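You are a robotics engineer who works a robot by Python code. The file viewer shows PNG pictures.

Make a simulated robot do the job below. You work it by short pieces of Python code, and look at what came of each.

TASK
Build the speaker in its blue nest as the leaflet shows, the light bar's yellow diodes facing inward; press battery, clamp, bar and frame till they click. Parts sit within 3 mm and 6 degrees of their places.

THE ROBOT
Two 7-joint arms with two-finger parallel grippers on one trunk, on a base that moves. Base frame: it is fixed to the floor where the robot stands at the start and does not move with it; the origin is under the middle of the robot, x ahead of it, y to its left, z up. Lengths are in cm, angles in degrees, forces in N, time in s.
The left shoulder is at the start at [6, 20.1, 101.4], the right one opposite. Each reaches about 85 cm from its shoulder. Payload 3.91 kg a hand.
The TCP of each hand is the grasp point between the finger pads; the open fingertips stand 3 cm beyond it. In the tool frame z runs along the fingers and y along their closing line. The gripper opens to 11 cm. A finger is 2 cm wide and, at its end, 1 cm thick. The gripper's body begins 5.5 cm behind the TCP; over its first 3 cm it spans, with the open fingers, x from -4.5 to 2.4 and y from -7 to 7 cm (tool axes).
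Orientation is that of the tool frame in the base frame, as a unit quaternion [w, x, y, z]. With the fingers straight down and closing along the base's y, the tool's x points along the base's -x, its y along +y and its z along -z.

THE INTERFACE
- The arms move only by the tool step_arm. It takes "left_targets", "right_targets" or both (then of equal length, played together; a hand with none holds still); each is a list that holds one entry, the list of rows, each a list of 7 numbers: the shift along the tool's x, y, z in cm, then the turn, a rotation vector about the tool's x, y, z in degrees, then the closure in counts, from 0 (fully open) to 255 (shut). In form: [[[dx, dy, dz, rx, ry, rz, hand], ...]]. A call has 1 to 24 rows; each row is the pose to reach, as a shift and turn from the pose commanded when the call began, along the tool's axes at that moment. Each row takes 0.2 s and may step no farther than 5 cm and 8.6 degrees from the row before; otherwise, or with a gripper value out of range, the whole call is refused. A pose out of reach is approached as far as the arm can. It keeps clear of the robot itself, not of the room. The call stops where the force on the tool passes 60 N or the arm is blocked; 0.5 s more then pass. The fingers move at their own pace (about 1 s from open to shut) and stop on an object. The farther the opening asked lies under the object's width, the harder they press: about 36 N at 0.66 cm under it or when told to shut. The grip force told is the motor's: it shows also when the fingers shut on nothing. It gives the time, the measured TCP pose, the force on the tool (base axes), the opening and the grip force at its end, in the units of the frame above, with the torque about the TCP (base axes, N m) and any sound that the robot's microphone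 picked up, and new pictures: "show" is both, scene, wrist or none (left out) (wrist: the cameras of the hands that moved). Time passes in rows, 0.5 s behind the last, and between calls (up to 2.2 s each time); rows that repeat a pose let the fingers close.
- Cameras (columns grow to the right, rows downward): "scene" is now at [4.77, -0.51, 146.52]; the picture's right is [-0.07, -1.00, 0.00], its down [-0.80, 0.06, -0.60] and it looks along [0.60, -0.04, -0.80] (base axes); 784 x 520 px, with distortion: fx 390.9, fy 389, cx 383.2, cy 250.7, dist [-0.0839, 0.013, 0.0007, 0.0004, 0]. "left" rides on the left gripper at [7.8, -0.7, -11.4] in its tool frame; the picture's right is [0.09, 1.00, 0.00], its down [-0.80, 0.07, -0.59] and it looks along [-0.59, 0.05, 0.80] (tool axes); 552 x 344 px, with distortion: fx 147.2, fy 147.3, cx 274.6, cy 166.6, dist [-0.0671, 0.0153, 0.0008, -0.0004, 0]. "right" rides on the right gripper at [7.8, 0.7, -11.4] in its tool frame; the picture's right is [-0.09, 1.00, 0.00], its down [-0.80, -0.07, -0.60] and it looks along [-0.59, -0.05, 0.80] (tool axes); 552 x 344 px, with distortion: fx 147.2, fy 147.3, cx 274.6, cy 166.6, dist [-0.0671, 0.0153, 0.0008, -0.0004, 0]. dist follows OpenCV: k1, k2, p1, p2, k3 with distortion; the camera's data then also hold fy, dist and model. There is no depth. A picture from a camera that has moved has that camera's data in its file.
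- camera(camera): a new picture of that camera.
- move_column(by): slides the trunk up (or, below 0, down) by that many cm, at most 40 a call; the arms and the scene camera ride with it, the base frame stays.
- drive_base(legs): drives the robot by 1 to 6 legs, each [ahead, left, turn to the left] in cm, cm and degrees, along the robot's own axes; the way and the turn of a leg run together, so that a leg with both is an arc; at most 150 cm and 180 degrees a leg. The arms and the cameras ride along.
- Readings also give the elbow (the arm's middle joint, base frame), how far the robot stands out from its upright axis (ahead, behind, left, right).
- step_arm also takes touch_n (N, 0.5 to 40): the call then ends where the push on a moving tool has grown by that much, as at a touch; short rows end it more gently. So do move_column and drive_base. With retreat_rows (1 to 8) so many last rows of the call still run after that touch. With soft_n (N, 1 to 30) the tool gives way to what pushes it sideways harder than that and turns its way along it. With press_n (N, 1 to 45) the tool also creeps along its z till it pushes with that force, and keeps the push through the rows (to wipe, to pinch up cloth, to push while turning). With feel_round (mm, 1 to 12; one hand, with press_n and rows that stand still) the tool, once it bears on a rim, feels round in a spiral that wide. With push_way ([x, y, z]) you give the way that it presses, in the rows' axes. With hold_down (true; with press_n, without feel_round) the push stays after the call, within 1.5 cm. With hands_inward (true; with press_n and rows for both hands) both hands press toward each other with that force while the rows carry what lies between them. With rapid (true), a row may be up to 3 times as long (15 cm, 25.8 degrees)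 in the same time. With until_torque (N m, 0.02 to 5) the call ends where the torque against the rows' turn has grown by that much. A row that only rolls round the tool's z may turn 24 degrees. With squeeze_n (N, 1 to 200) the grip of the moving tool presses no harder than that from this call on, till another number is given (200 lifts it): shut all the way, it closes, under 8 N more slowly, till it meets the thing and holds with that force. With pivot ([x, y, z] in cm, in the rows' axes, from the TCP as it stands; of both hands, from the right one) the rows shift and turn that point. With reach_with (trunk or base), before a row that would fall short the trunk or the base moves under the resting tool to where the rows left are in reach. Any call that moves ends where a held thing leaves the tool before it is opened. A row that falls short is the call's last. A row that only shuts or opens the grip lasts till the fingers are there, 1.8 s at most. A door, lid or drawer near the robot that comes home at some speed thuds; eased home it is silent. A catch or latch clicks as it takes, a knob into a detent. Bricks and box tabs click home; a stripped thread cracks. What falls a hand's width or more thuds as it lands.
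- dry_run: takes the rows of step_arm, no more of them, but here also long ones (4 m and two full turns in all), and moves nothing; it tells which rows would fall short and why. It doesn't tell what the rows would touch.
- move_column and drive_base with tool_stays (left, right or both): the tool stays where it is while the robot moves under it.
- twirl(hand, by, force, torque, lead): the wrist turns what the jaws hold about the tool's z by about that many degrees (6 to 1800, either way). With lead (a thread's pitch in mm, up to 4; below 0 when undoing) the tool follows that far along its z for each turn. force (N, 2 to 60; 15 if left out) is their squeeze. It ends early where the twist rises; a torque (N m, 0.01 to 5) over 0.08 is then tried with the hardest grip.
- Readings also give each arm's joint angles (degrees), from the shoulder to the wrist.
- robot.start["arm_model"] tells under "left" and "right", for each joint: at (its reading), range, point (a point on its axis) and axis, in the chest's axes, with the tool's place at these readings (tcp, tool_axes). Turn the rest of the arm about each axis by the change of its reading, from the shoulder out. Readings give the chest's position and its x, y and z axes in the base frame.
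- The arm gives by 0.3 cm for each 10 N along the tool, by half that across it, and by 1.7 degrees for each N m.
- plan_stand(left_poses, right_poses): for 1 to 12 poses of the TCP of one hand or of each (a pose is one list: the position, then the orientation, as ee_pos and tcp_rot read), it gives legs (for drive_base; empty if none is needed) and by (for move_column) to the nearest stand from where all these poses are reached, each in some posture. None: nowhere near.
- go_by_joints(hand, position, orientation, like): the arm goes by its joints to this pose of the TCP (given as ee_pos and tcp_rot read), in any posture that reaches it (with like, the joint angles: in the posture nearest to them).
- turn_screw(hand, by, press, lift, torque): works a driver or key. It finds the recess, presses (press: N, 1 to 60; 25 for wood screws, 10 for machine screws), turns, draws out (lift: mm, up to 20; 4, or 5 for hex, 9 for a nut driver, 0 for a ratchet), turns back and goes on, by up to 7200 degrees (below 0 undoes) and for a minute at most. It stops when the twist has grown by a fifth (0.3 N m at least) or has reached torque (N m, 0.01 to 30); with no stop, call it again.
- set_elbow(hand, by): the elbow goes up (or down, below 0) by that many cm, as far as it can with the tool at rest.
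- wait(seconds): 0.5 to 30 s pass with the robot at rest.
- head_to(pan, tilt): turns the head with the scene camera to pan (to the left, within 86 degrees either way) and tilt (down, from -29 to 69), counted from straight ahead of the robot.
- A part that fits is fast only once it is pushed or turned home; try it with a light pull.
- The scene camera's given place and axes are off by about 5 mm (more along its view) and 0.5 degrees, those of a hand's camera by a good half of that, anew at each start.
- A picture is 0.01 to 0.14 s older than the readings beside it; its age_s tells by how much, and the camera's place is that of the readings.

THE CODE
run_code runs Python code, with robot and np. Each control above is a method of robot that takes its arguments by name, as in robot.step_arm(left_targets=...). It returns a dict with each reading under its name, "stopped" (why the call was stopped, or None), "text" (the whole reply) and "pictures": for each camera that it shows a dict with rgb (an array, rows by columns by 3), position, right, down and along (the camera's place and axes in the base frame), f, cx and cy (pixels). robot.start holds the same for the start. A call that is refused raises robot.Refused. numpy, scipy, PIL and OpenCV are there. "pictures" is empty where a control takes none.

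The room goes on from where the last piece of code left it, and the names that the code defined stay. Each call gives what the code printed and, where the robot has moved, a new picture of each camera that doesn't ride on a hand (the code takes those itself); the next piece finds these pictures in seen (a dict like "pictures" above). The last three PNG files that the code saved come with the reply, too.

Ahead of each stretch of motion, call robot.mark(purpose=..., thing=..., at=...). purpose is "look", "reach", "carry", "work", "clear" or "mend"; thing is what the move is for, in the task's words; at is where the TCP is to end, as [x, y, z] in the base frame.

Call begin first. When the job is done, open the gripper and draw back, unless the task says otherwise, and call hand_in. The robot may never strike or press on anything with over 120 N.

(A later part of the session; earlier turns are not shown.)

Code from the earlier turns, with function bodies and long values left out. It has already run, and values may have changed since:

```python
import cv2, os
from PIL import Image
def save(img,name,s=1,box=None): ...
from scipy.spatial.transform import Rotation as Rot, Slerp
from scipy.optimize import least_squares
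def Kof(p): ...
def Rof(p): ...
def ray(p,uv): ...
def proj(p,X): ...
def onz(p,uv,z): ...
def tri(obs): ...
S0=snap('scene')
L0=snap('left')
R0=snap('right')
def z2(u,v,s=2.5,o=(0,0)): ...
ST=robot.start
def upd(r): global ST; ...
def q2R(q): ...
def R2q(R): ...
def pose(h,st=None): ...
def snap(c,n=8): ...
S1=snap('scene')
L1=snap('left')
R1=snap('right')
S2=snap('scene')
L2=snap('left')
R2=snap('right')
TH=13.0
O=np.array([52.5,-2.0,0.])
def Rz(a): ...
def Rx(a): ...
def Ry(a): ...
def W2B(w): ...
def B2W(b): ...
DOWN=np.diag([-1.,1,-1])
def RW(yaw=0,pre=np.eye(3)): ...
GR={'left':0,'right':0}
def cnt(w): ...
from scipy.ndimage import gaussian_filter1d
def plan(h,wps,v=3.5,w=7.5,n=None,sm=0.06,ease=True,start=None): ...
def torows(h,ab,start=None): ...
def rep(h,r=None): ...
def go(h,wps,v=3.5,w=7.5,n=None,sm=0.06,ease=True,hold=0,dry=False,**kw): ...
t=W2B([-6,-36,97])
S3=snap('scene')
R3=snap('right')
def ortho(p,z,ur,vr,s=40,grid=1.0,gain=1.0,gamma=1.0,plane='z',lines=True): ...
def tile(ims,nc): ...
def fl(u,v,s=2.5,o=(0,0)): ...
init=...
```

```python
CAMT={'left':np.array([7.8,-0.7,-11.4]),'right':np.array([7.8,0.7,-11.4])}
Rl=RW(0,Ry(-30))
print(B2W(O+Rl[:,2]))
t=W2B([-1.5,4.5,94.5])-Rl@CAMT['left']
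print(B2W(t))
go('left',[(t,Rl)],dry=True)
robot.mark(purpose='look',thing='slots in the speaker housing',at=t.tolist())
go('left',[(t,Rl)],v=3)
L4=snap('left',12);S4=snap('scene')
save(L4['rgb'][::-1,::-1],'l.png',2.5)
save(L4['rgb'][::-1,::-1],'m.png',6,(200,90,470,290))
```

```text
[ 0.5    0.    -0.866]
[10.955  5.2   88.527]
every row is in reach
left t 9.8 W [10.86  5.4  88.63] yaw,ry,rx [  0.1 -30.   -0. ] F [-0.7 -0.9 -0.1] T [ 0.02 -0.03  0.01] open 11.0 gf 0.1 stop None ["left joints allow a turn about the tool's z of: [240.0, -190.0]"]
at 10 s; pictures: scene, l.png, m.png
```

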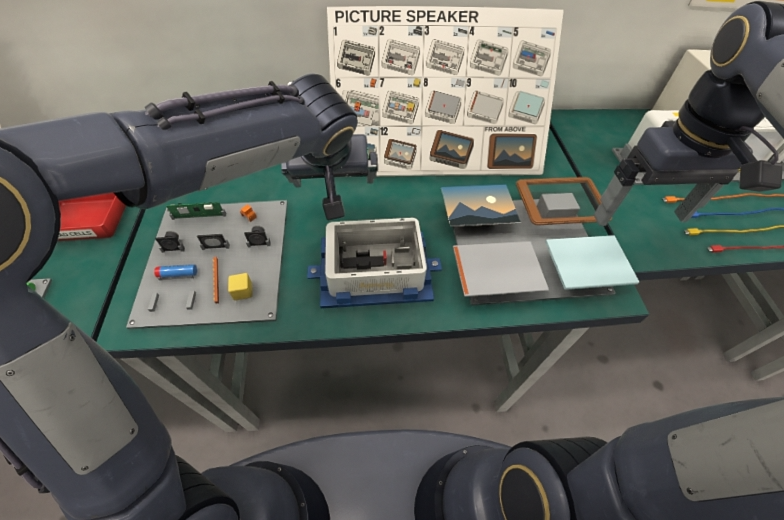

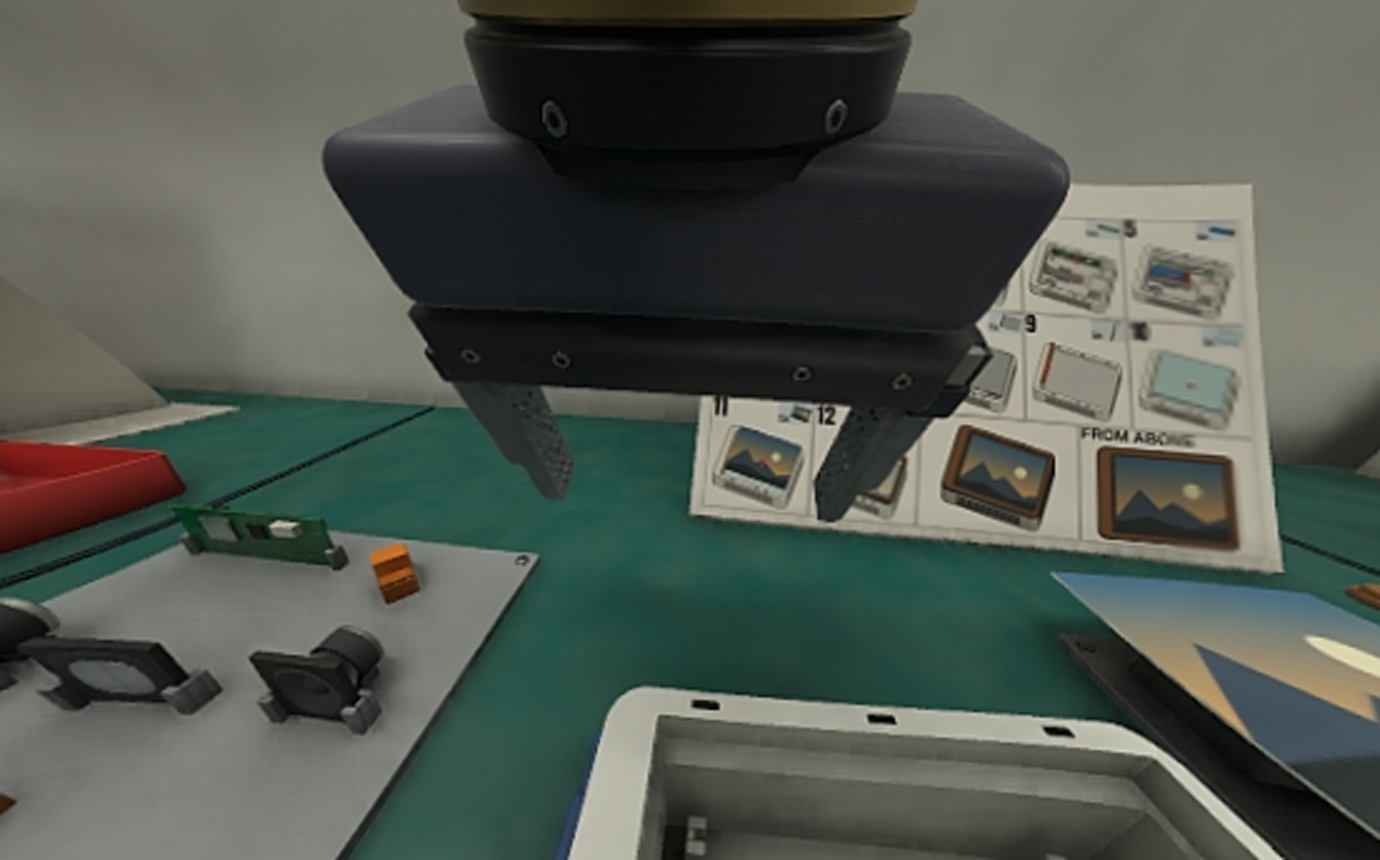

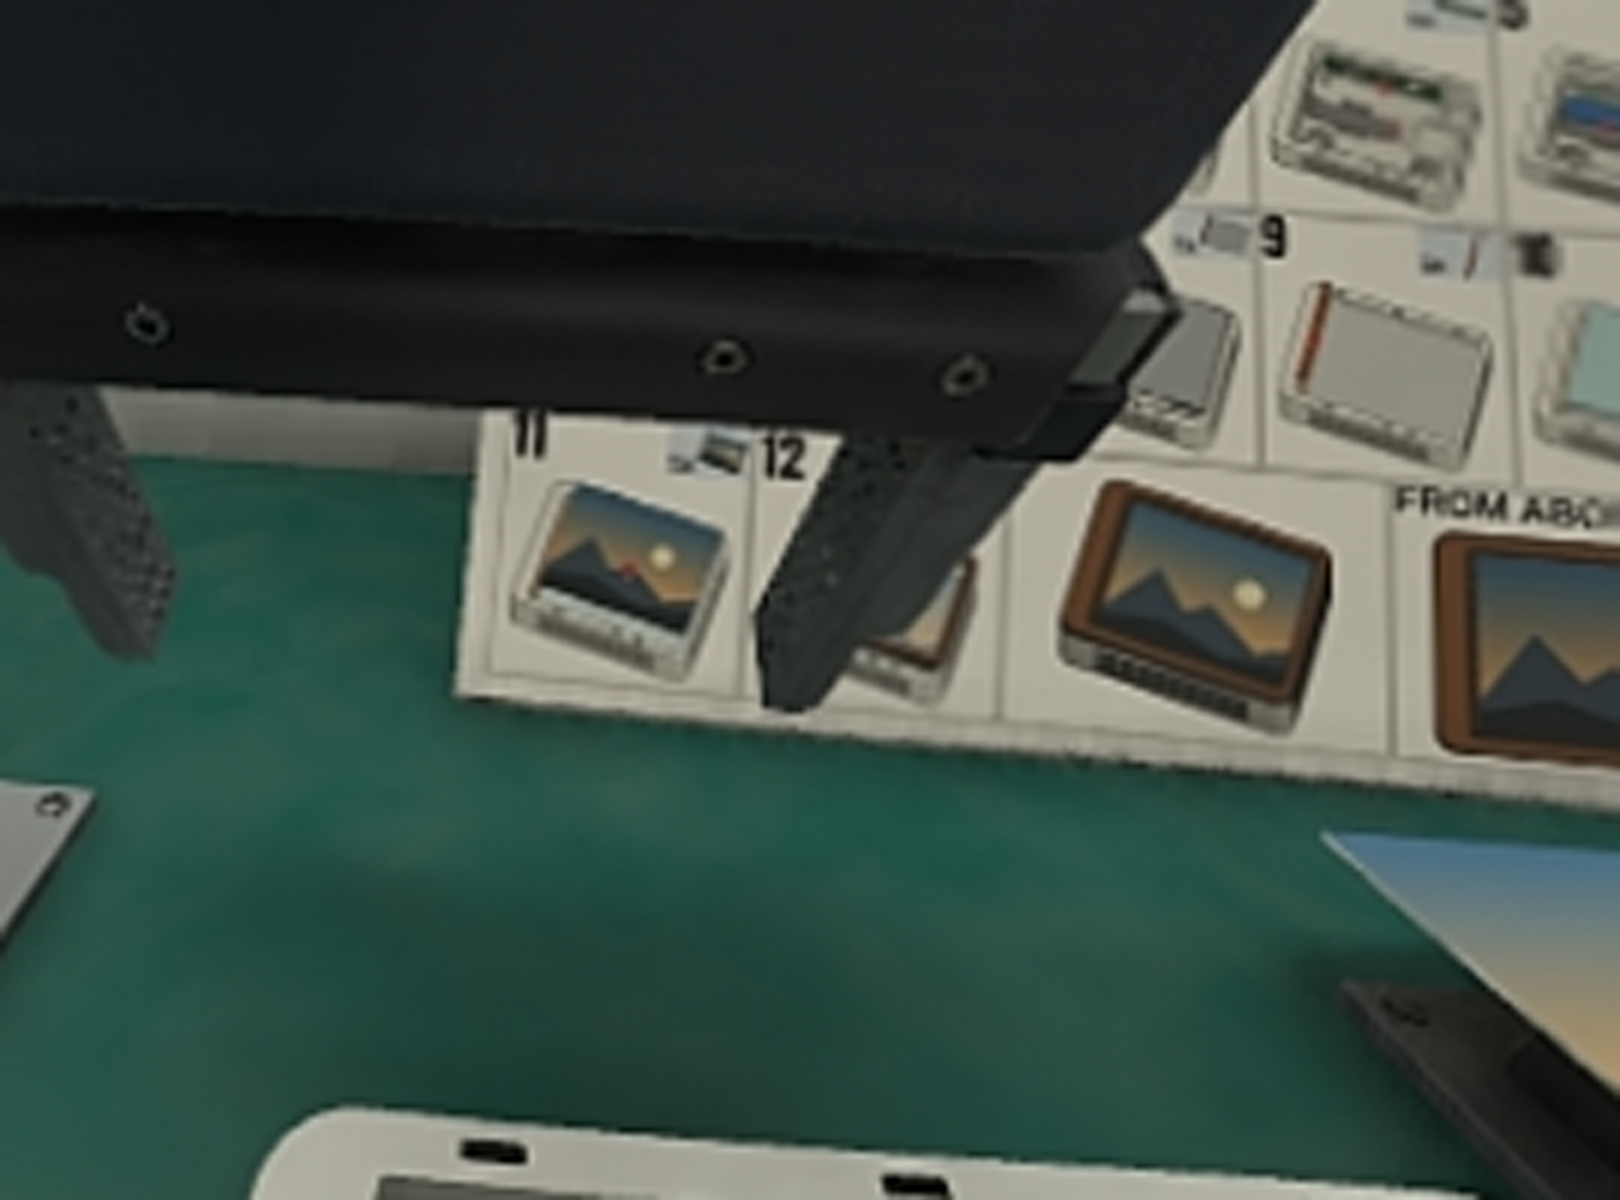

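```python
for k,uv in [('sB1',(705,705)),('sB2',(881,719)),('sB3',(1058,731)),('tBR',(522,560))]:
    o=[x for x in init[k] if x[0] is L2]+[(L4,fl(*uv))]
    X,e=tri(o); print(k,B2W(X),e); init[k].append((L4,fl(*uv)))
def simcam(h,t,R):
    p=dict(L2 if h=='left' else R2); t0,R0_=pose(h,p['st'])
    for k in('right','down','along'): p[k]=R@R0_.T@p[k]
    p['position']=t+R@R0_.T@(p['position']-t0); return p
t=W2B([-1,4.5,88.3]);Rl=RW(90)
p=simcam('left',t,Rl); print(B2W(p['position']))
print(proj(p,W2B([[-5,6,84],[-5,-7,84],[5,-7,84],[5,6,84],[-4,5,79],[-4,-6,79]])))
ab=go('left',[(W2B([5,5,90.3]),Slerp([0,1],Rot.from_matrix([pose('left')[1],Rl]))(.5).as_matrix()),(t,Rl)],dry=True)
print([round(min((a[0]+a[1]@[x,y,3])[2] for x in(-1,1) for y in(-6.5,6.5)),1) for a in ab])
save(L4['rgb'][::-1,::-1],'m.png',7,(0,195,225,305))
```

```text
sB1 [ 4.213  4.314 84.228] [[0.1, 1.2], [0.0, -4.1]]
sB2 [ 4.186 -0.257 84.425] [[0.1, 0.9], [-0.8, -3.3]]
sB3 [ 4.984 -5.994 83.265] [[0.2, 0.5], [-1.2, -1.8]]
tBR [14.972 15.789 78.458] [[-0.1, 0.6], [0.4, -1.1]]
[-0.345 -3.427 99.644]
[[305.173 155.348]
 [338.058  14.908]
 [207.435  -1.016]
 [224.616 149.421]
 [294.277 131.288]
 [310.016  37.822]]
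every row is in reach
[np.float64(85.5), np.float64(85.6), np.float64(85.7), np.float64(85.8), np.float64(85.9), np.float64(86.1), np.float64(86.3), np.float64(86.3), np.float64(86.1), np.float64(85.9), np.float64(85.7), np.float64(85.5), np.float64(85.4), np.float64(85.3), np.float64(85.3)]
at 10 s; pictures: scene, m.png
```

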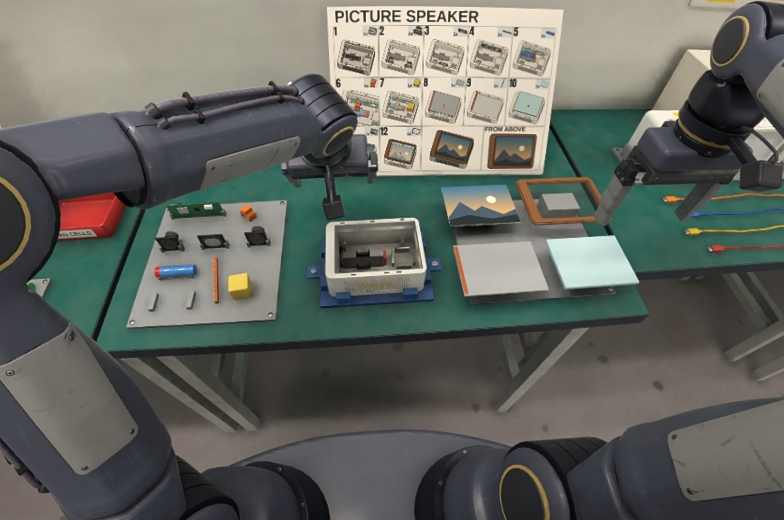

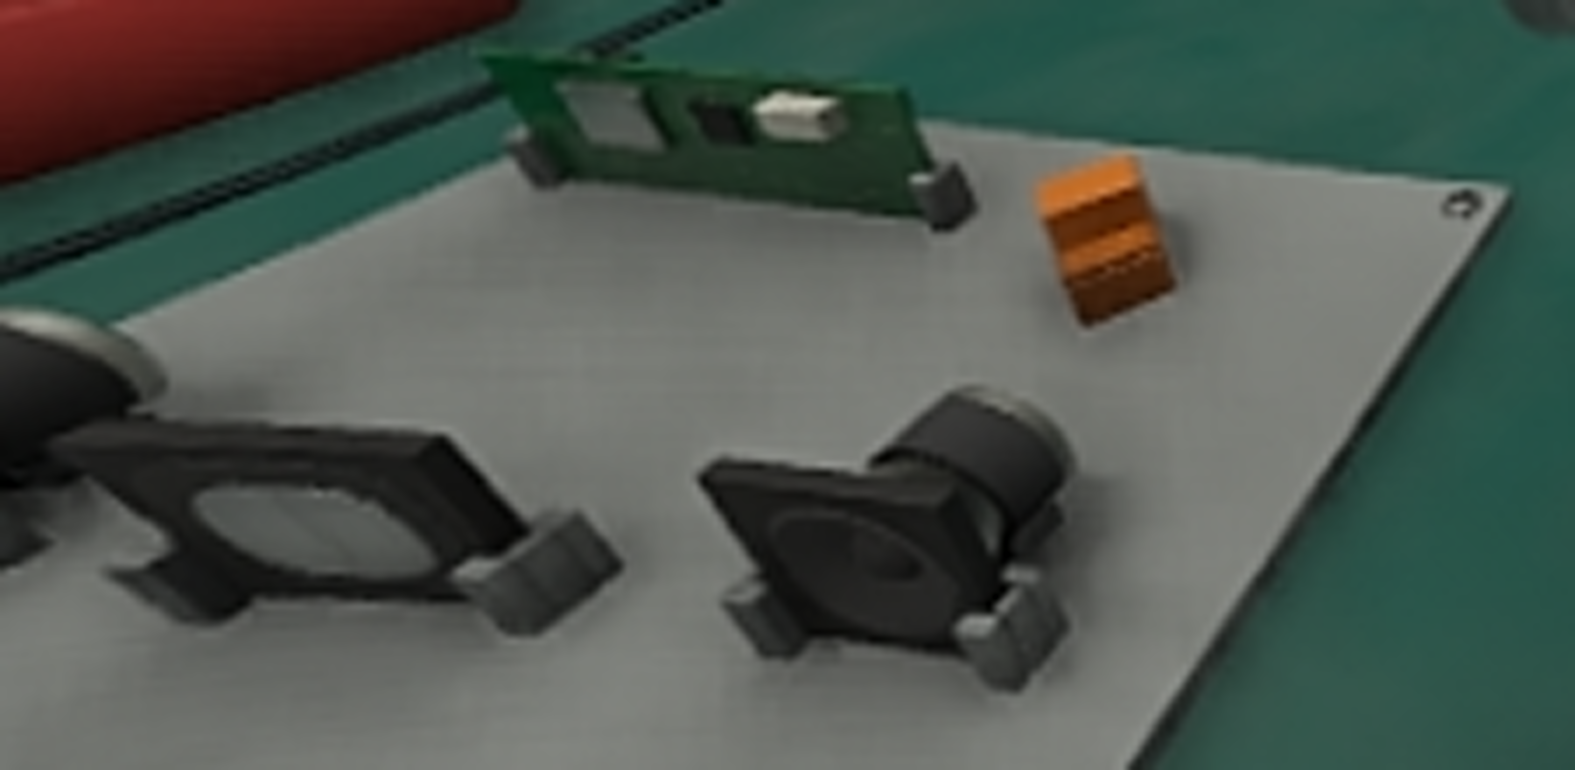

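```python
t=W2B([-2.2,3.6,89]);Rl=RW(90)
robot.mark(purpose='look',thing='slots in the speaker housing',at=t.tolist())
go('left',[(W2B([4.5,4.5,90.8]),Slerp([0,1],Rot.from_matrix([pose('left')[1],Rl]))(.5).as_matrix()),(t,Rl)])
L5=snap('left',12);S5=snap('scene')
print(L5['position'],pose('left')[0]+pose('left')[1]@CAMT['left'])
save(L5['rgb'][::-1,::-1],'l.png',2.5)
save(np.rot90(L5['rgb'][0:185,190:350],-1),'m.png',8)
```

```text
left t 13.3 W [-2.23  3.45 88.9 ] yaw,ry,rx [89.9 -0.   0.2] F [-0.  -0.5 -0.5] T [-0.   -0.01 -0.03] open 11.0 gf 0.0 stop None ["left joints allow a turn about the tool's z of: [340.0, -100.0]"]
[ 51.87  -6.71 100.21] [ 51.979  -6.618 100.278]
at 13 s; pictures: scene, l.png, m.png
```

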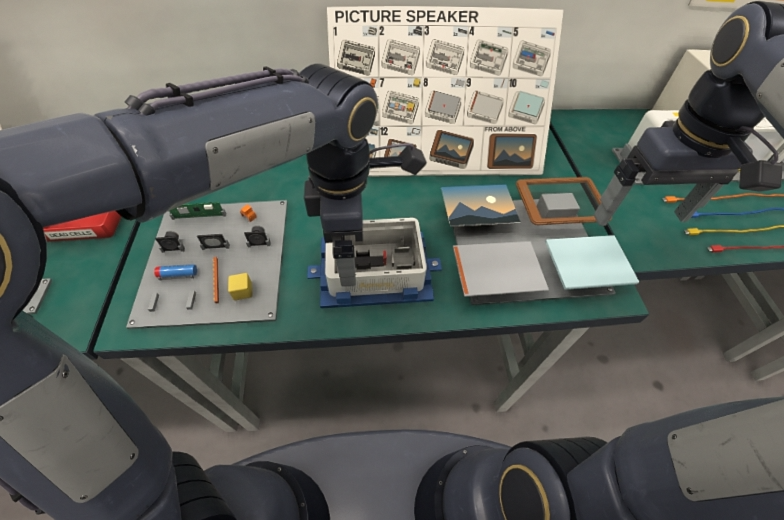

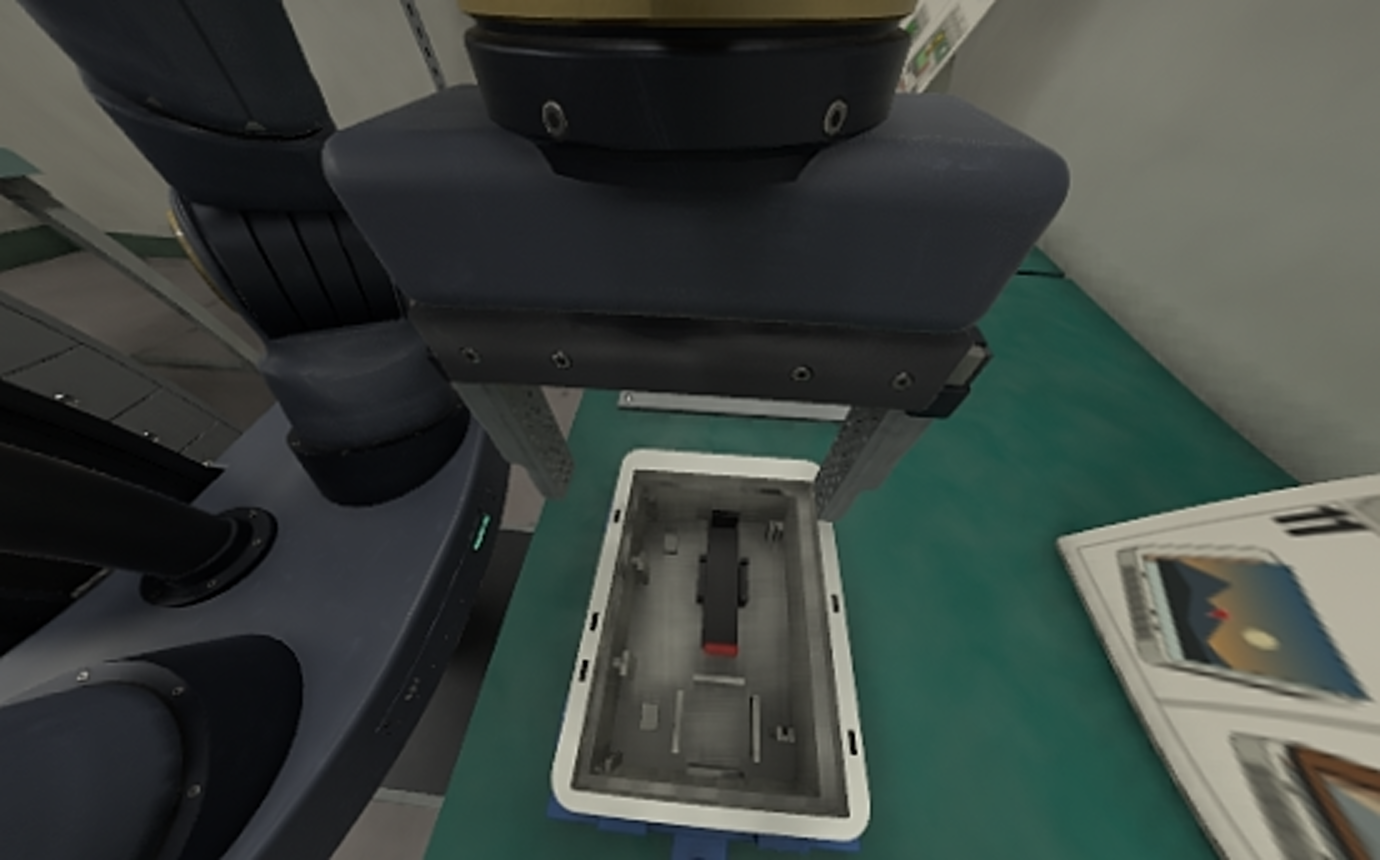

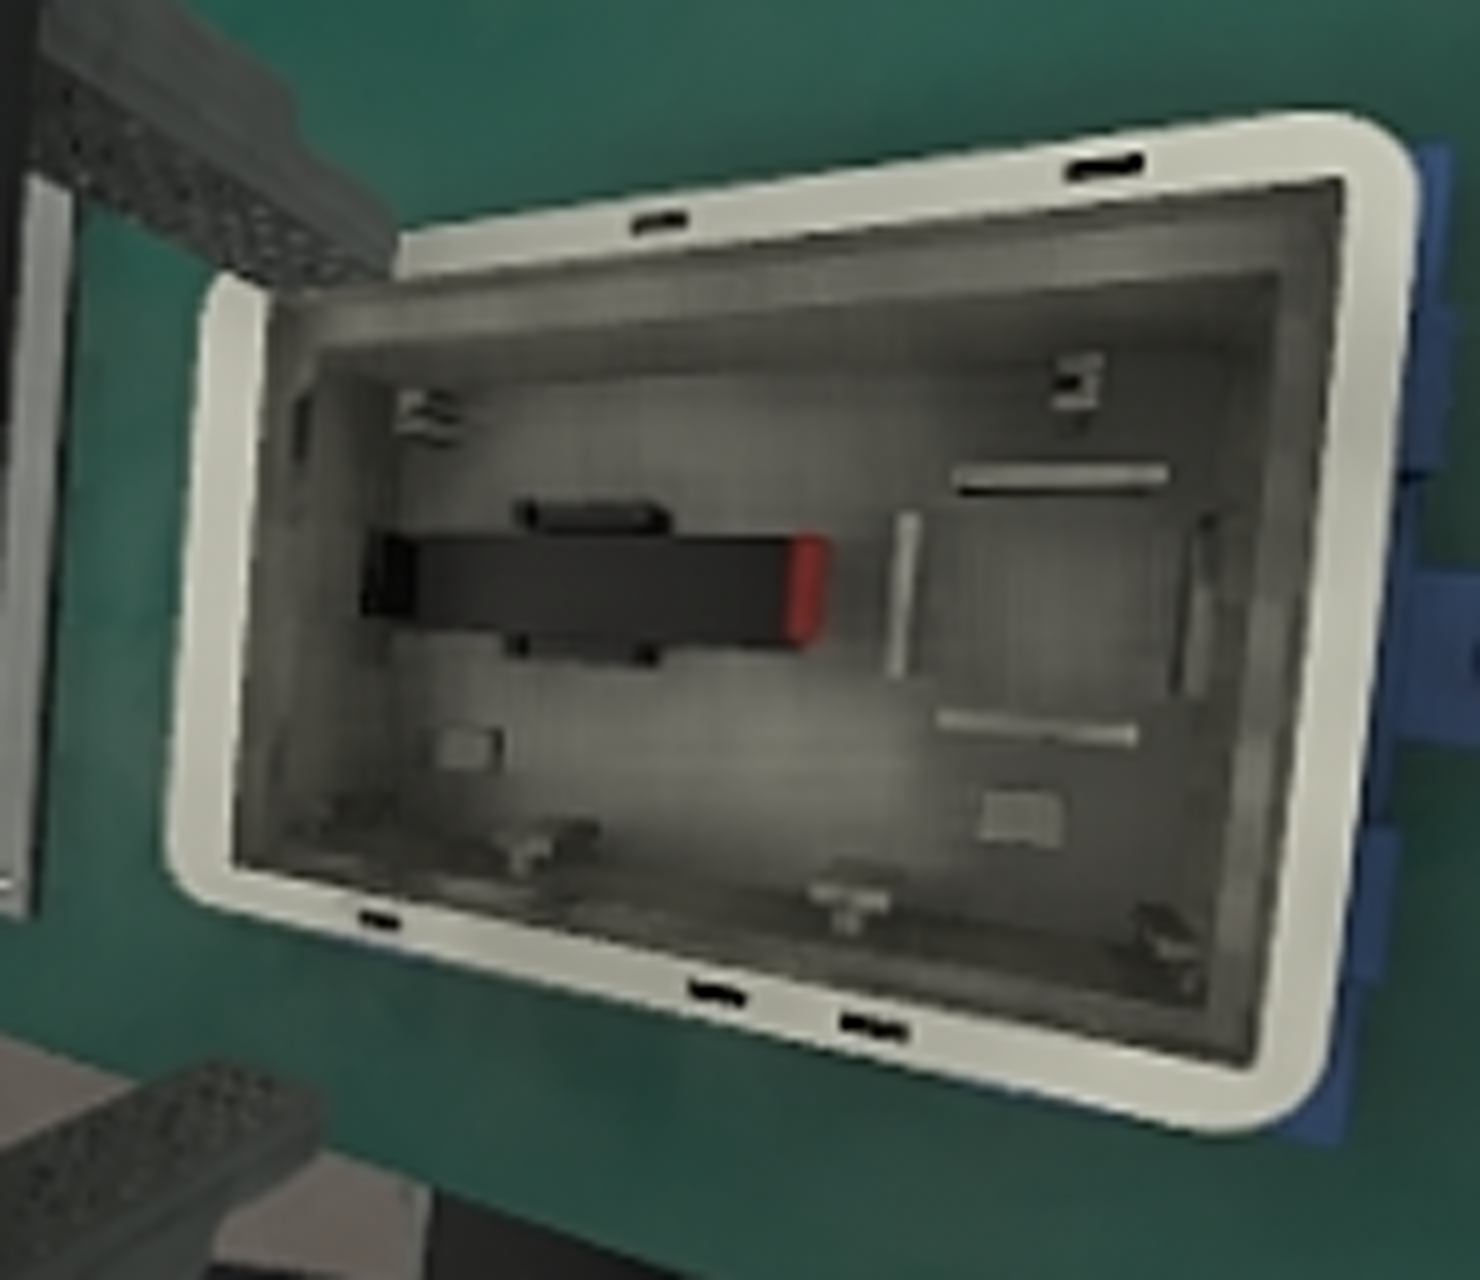

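```python
for i in range(3):
    r=robot.camera(camera='left'); p=r['pictures']['left']; print(list(r.keys()),p['position'],p['along'],p['age_s'])
for p in (L0,L1,L2,L4,L5,R0,R1,R2,R3):
    t0,Rt=pose(p['cam'],p['st'])
    print(p['cam'],Rt.T@(p['position']-t0),Rot.from_matrix(Rof(p)@Rt).as_euler('xyz',degrees=True),round(p['sd'],2))
for p in (S0,S1,S2,S3,S4,S5):
    st=p['st'];A=np.array(st['chest axes']); print(p['position'],A@(p['position']-st['chest position']),Rot.from_matrix(Rof(p)).as_euler('xyz',degrees=True),round(p['sd'],2))
L5b=snap('left',30)
print(cv2.phaseCorrelate(L5['rgb'][:150,200:340,1].astype(np.float32),L5b['rgb'][:150,200:340,1].astype(np.float32)))
for a,b in((S2,S3),(S3,S4),(S4,S5)):
    print(cv2.phaseCorrelate(a['rgb'][230:330,440:660,1].astype(np.float32),b['rgb'][230:330,440:660,1].astype(np.float32)),proj(b,W2B([0,-25,80]))-proj(a,W2B([0,-25,80])))
```

```text
['stopped', 'text', 'taken', 'pictures'] [ 51.87  -6.71 100.21] [-0.183  0.567 -0.803] 0.05
['stopped', 'text', 'taken', 'pictures'] [ 51.87  -6.71 100.21] [-0.183  0.567 -0.803] 0.05
['stopped', 'text', 'taken', 'pictures'] [ 51.87  -6.71 100.21] [-0.183  0.567 -0.803] 0.05
left [  7.83   -0.703 -11.369] [  3.838  36.268 -83.699] 2.79
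left [  7.943  -0.59  -11.234] [  3.63   36.326 -83.726] 3.14
left [  7.927  -0.655 -11.344] [  3.6    36.28  -83.876] 4.15
left [  7.785  -0.759 -11.264] [  3.909  36.449 -83.76 ] 4.11
left [  7.865  -0.573 -11.332] [  3.661  36.254 -83.846] 2.37
right [  7.752   0.68  -11.185] [ -3.737  36.38  -96.243] 4.69
right [  7.966   0.849 -11.328] [ -3.82   36.402 -96.422] 4.73
right [  7.839   0.889 -11.244] [ -3.714  36.289 -96.192] 4.02
right [  8.093   0.572 -11.178] [ -3.702  36.314 -96.33 ] 3.33
[  4.77  -0.51 146.52] [ 4.571 -0.529 45.266] [-176.929  -36.625  -95.111] 0.68
[ 15.96  -8.87 146.51] [ 4.533 -0.649 45.217] [173.539 -36.231 -79.138] 0.7
[ 15.88  -8.86 131.51] [ 4.588 -0.564 45.095] [173.549 -36.247 -79.145] 0.7
[ 15.88  -8.92 131.51] [ 4.589 -0.561 45.106] [173.52  -36.246 -79.145] 0.7
[ 15.94  -8.97 131.51] [ 4.591 -0.589 45.167] [173.504 -36.221 -79.151] 0.7
[ 15.93  -8.99 131.51] [ 4.588 -0.592 45.167] [173.497 -36.226 -79.151] 0.7
((-0.003858284024857994, 0.0024059506741025416), 1.002653809035266)
((0.3362143876134098, 0.015004568181616662), 0.9701052320692274) [[-0.189 -0.06 ]]
((0.39070372070879955, 0.04352552363530293), 0.9916119620429145) [[-0.144  0.052]]
((0.46648376960636995, 0.0033384465047703316), 0.986351187049018) [[-0.089 -0.026]]
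at 13 s; pictures: none, as the robot has not moved
```

```python
L5=L5b
def nomR(sg):
    a=np.radians(36.43); Rc=np.array([[0,1,0],[-np.cos(a),0,-np.sin(a)],[-np.sin(a),0,np.cos(a)]])
    return Rc@Rz(-5.03*sg).T
RCT={'left':nomR(1),'right':nomR(-1)}
CAMT={'left':np.array([7.83,-0.69,-11.35]),'right':np.array([7.83,0.69,-11.35])}
print(RCT['left'])
def raw(p):
    if 'rawR' not in p: p['rawR']=Rof(p); p['rawp']=np.array(p['position'],float)
    return p['rawp'],p['rawR']
def toolof(p):
    c,Rc=raw(p); Rt=Rc.T@RCT[p['cam']]
    return c-Rt@CAMT[p['cam']],Rt
for p in (L0,L1,L2,L4,L5,R0,R1,R2,R3):
    t,Rt=toolof(p); t0,Rr=pose(p['cam'],p['st'])
    print(B2W(t),Rot.from_matrix(Rz(TH).T@Rt@DOWN).as_euler('zyx',degrees=True),Rt.T@(t0-t),Rot.from_matrix(Rt.T@Rr).as_rotvec(degrees=True))
MNT={c:np.zeros(6) for c in('scene','left','right')}
def fix(p,m=None):
    c,Rc=raw(p); m=MNT[p['cam']] if m is None else m
    p['position']=c+Rc.T@m[:3]
    p['right'],p['down'],p['along']=Rot.from_rotvec(m[3:],degrees=True).as_matrix()@Rc
    return p
V=dict(S0=S0,S1=S1,S3=S3,L0=L0,L1=L1,L2=L2,L4=L4,L5=L5,R0=R0,R1=R1,R2=R2,R3=R3)
for k,p in V.items(): p['name']=k; raw(p)
for k,uv in [('sF1',(617,514)),('sF2',(594,621)),('sF3',(584,670)),('sB2',(835,603)),('sB3',(852,742)),('tFR',(628,399))]: init[k].append((L5,fl(*uv)))
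def BA(obs,sig=0.3,verbose=True):
    names=list(obs); X0=np.array([tri([o[:2] for o in obs[k]])[0] for k in names])
    views={}
    for i,k in enumerate(names):
        for o in obs[k]: 
            e=views.setdefault(id(o[0]),[o[0],[],[],[]]); e[1].append(i); e[2].append(o[1]); e[3].append(o[2] if len(o)>2 else sig)
    cams=['scene','left','right']; pri=np.r_[[.5,.5,.8,.5,.5,.5],[.3,.3,.4,.3,.3,.3],[.3,.3,.4,.3,.3,.3]]
    def f(x):
        X=x[18:].reshape(-1,3); r=[x[:18]/pri]
        for p,idx,uv,sg in views.values():
            j=cams.index(p['cam']); fix(p,x[6*j:6*j+6])
            r.append(((proj(p,X[idx])-np.array(uv))/np.array(sg)[:,None]).ravel())
        return np.concatenate(r)
    x0=np.r_[np.concatenate([MNT[c] for c in cams]),X0.ravel()]
    def jac(x):
        r0=f(x); J=np.zeros((len(r0),len(x)))
        for j in range(18):
            y=x.copy(); y[j]+=1e-4; J[:,j]=(f(y)-r0)/1e-4
        pid=np.concatenate([np.repeat(v[1],2) for v in views.values()])
        for a in range(3):
            y=x.copy(); y[18+a::3]+=1e-4; d=(f(y)-r0)/1e-4
            J[np.arange(18,len(r0)),18+3*pid+a]=d[18:]
        return J
    s=least_squares(f,x0,jac,loss='soft_l1',f_scale=1.5,max_nfev=40)
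    for j,c in enumerate(cams): MNT[c]=s.x[6*j:6*j+6].copy()
    for p in V.values(): fix(p)
    X=s.x[18:].reshape(-1,3); sd=np.sqrt(np.diag(np.linalg.pinv(s.jac.T@s.jac)))
    if verbose:
        for j,c in enumerate(cams): print(c,MNT[c],'sd',sd[6*j:6*j+6])
        for p,idx,uv,sg in views.values():
            fix(p); e=proj(p,X[idx])-np.array(uv); print(p['name'],len(idx),'med',np.median(e,0).round(2),'rms',np.sqrt((e**2).mean()).round(2),end=' | ')
        print()
    return dict(zip(names,X))
PT=BA(init,0.5)
for k,X in PT.items(): print(k,B2W(X))
```

```text
[[ 0.088  0.996  0.   ]
 [-0.801  0.071 -0.594]
 [-0.592  0.052  0.805]]
[ -8.013  26.505 111.51 ] [-12.953  -0.001  -0.014] [ 0.    -0.014  0.02 ] [0.101 0.004 0.047]
[ -3.189  24.095 111.402] [-0.121  0.053 -0.078] [-0.101 -0.085 -0.108] [-0.091  0.061  0.021]
[-3.312 24.087 96.555] [-0.239  0.107 -0.019] [-0.095 -0.015 -0.005] [-0.032  0.007 -0.096]
[10.964  5.375 88.62 ] [  0.176 -30.149   0.227] [ 0.081  0.03  -0.059] [ 0.209  0.181 -0.015]
[-2.34   3.413 88.879] [89.842 -0.007  0.143] [-0.038 -0.109 -0.02 ] [ 0.011 -0.018 -0.071]
[-17.717  -4.413 113.24 ] [-12.992   0.01   -0.033] [ 0.1    0.016 -0.15 ] [-0.035  0.113  0.008]
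[ -5.801  -8.113 113.358] [-0.278  0.084  0.014] [-0.109 -0.138 -0.002] [-0.011  0.144 -0.135]
[-5.718 -8.06  98.337] [-0.214  0.095 -0.028] [-0.005 -0.196 -0.103] [-0.042  0.019  0.043]
[ -6.111 -36.11   96.735] [-0.21   0.163  0.192] [-0.253  0.117 -0.165] [ 0.052  0.051 -0.067]
scene [ 0.102 -0.134 -0.223 -0.098 -0.549 -0.173] sd [0.226 0.23  0.277 0.188 0.2   0.226]
left [-0.081  0.131 -0.627  0.451  0.013 -0.15 ] sd [0.066 0.171 0.098 0.25  0.112 0.177]
right [ 0.434  0.021 -0.593  0.311 -0.159  0.301] sd [0.119 0.168 0.184 0.294 0.214 0.138]
S3 12 med [-0.   -0.01] rms 0.45 | L2 11 med [0.06 0.03] rms 0.85 | R2 8 med [0.   0.01] rms 0.24 | L5 6 med [0.02 0.1 ] rms 0.27 | S0 2 med [ 0.26 -0.15] rms 0.31 | L4 4 med [ 0.04 -0.03] rms 0.21 | R3 4 med [-0.14  0.08] rms 0.49 | 
tFL [-8.566 36.911 79.242]
tFR [-8.541 15.81  78.871]
tBR [14.805 15.755 79.056]
nL [-1.003  9.507 79.076]
nR [ -0.809 -10.524  78.628]
sF1 [-5.849  2.929 84.334]
sF2 [-5.896 -1.972 84.451]
sF3 [-5.863 -3.782 84.475]
sB1 [ 3.924  4.25  84.825]
sB2 [ 4.115 -0.522 84.561]
sB3 [ 4.183 -5.324 84.429]
sun [  9.754 -22.027  82.355]
at 13 s; pictures: none, as the robot has not moved
```

```python
def gray(p):
    if 'g' not in p: p['g']=cv2.cvtColor(p['rgb'],cv2.COLOR_RGB2GRAY).astype(np.float32)
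    return p['g']
def patch(p,X,e1,e2,half,res):
    a=np.arange(-half,half+1e-6,res); A,B=np.meshgrid(a,a)
    m=proj(p,X+A.reshape(-1,1)*e1+B.reshape(-1,1)*e2).astype(np.float32).reshape(len(a),len(a),2)
    H,Wd=p['rgb'].shape[:2]
    d=(X-p['position']); 
    if d@p['along']/np.linalg.norm(d)<0.4 or m[...,0].min()<1 or m[...,1].min()<1 or m[...,0].max()>Wd-2 or m[...,1].max()>H-2: return None
    return cv2.remap(gray(p),m[...,0],m[...,1],cv2.INTER_CUBIC)
def pxsize(p,X,e1,e2):
    u=proj(p,[X,X+.1*e1,X+.1*e2]); J=(u[1:]-u[0])/.1
    return 1/np.linalg.svd(J)[1][-1]
def match(X,views,n=(0,0,1),half=0.7,srch=0.35,thr=0.8,res=None):
    n=np.array(n,float); e1=Rz(TH)[:,1]; e1=e1-n*(e1@n); e1/=np.linalg.norm(e1); e2=np.cross(n,e1)
    res=res or half/20; srch=round(srch/res)*res
    vs=[p for p in views if patch(p,X,e1,e2,half+srch,res) is not None]
    ref=vs[0]; T=patch(ref,X,e1,e2,half,res); out=[(ref,proj(ref,X)[0])]
    for p in vs[1:]:
        I=patch(p,X,e1,e2,half+srch,res)
        a=pxsize(ref,X,e1,e2)*(1.1 if ref['cam']=='right' else .55);b=pxsize(p,X,e1,e2)*(1.1 if p['cam']=='right' else .55)
        if b>half*.6: continue
        s=np.sqrt(abs(a*a-b*b))/res+.3
        T2=cv2.GaussianBlur(T,(0,0),s) if b>a else T; I2=cv2.GaussianBlur(I,(0,0),s) if a>b else I
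        C=cv2.matchTemplate(I2,T2,cv2.TM_CCOEFF_NORMED); _,mx,_,(x,y)=cv2.minMaxLoc(C)
        if mx<thr or min(x,y)==0 or max(x,y)>=C.shape[0]-1: continue
        dx=.5*(C[y,x-1]-C[y,x+1])/(C[y,x-1]-2*mx+C[y,x+1]); dy=.5*(C[y-1,x]-C[y+1,x])/(C[y-1,x]-2*mx+C[y+1,x])
        c=(C.shape[0]-1)/2
        out.append((p,proj(p,X+(x+dx-c)*res*e1+(y+dy-c)*res*e2)[0]))
    return out
Image.fromarray(tile([ortho(p,84.5,(-8,6),(-9,8),30,grid=2) for p in (S0,S1,S3,L0,L1,L2,L4,L5,R2)],3)).save('a.png')
Image.fromarray(tile([ortho(p,82.3,(-10,19),(-46,-12),16,grid=2) for p in (S0,S1,S3,L1,L2,L4,R1,R2,R3)],3)).save('b.png')
LF=[tri([(S3,z2(*a,7,(322,0))),(L4,fl(*b))]) for a,b in [((1398,1039),(1192,492)),((967,1031),(1020,472)),((306,1053),(776,457)),((1443,744),(1191,387)),((1186,352),(1073,269))]]
for X,e in LF: print(B2W(X),e)
```

```text
[ 22.791 -31.515  82.853] [[-0.0, -0.1], [-0.1, -0.1]]
[ 23.403 -18.967  83.262] [[-0.2, -0.4], [-0.2, -0.4]]
[23.957 -0.439 82.999] [[-0.0, -0.0], [-0.0, -0.0]]
[ 26.739 -32.056  89.908] [[-0.0, -0.1], [-0.1, -0.1]]
[ 32.536 -24.584  98.153] [[0.4, 0.4], [0.4, 0.3]]
at 13 s; pictures: a.png, b.png
```

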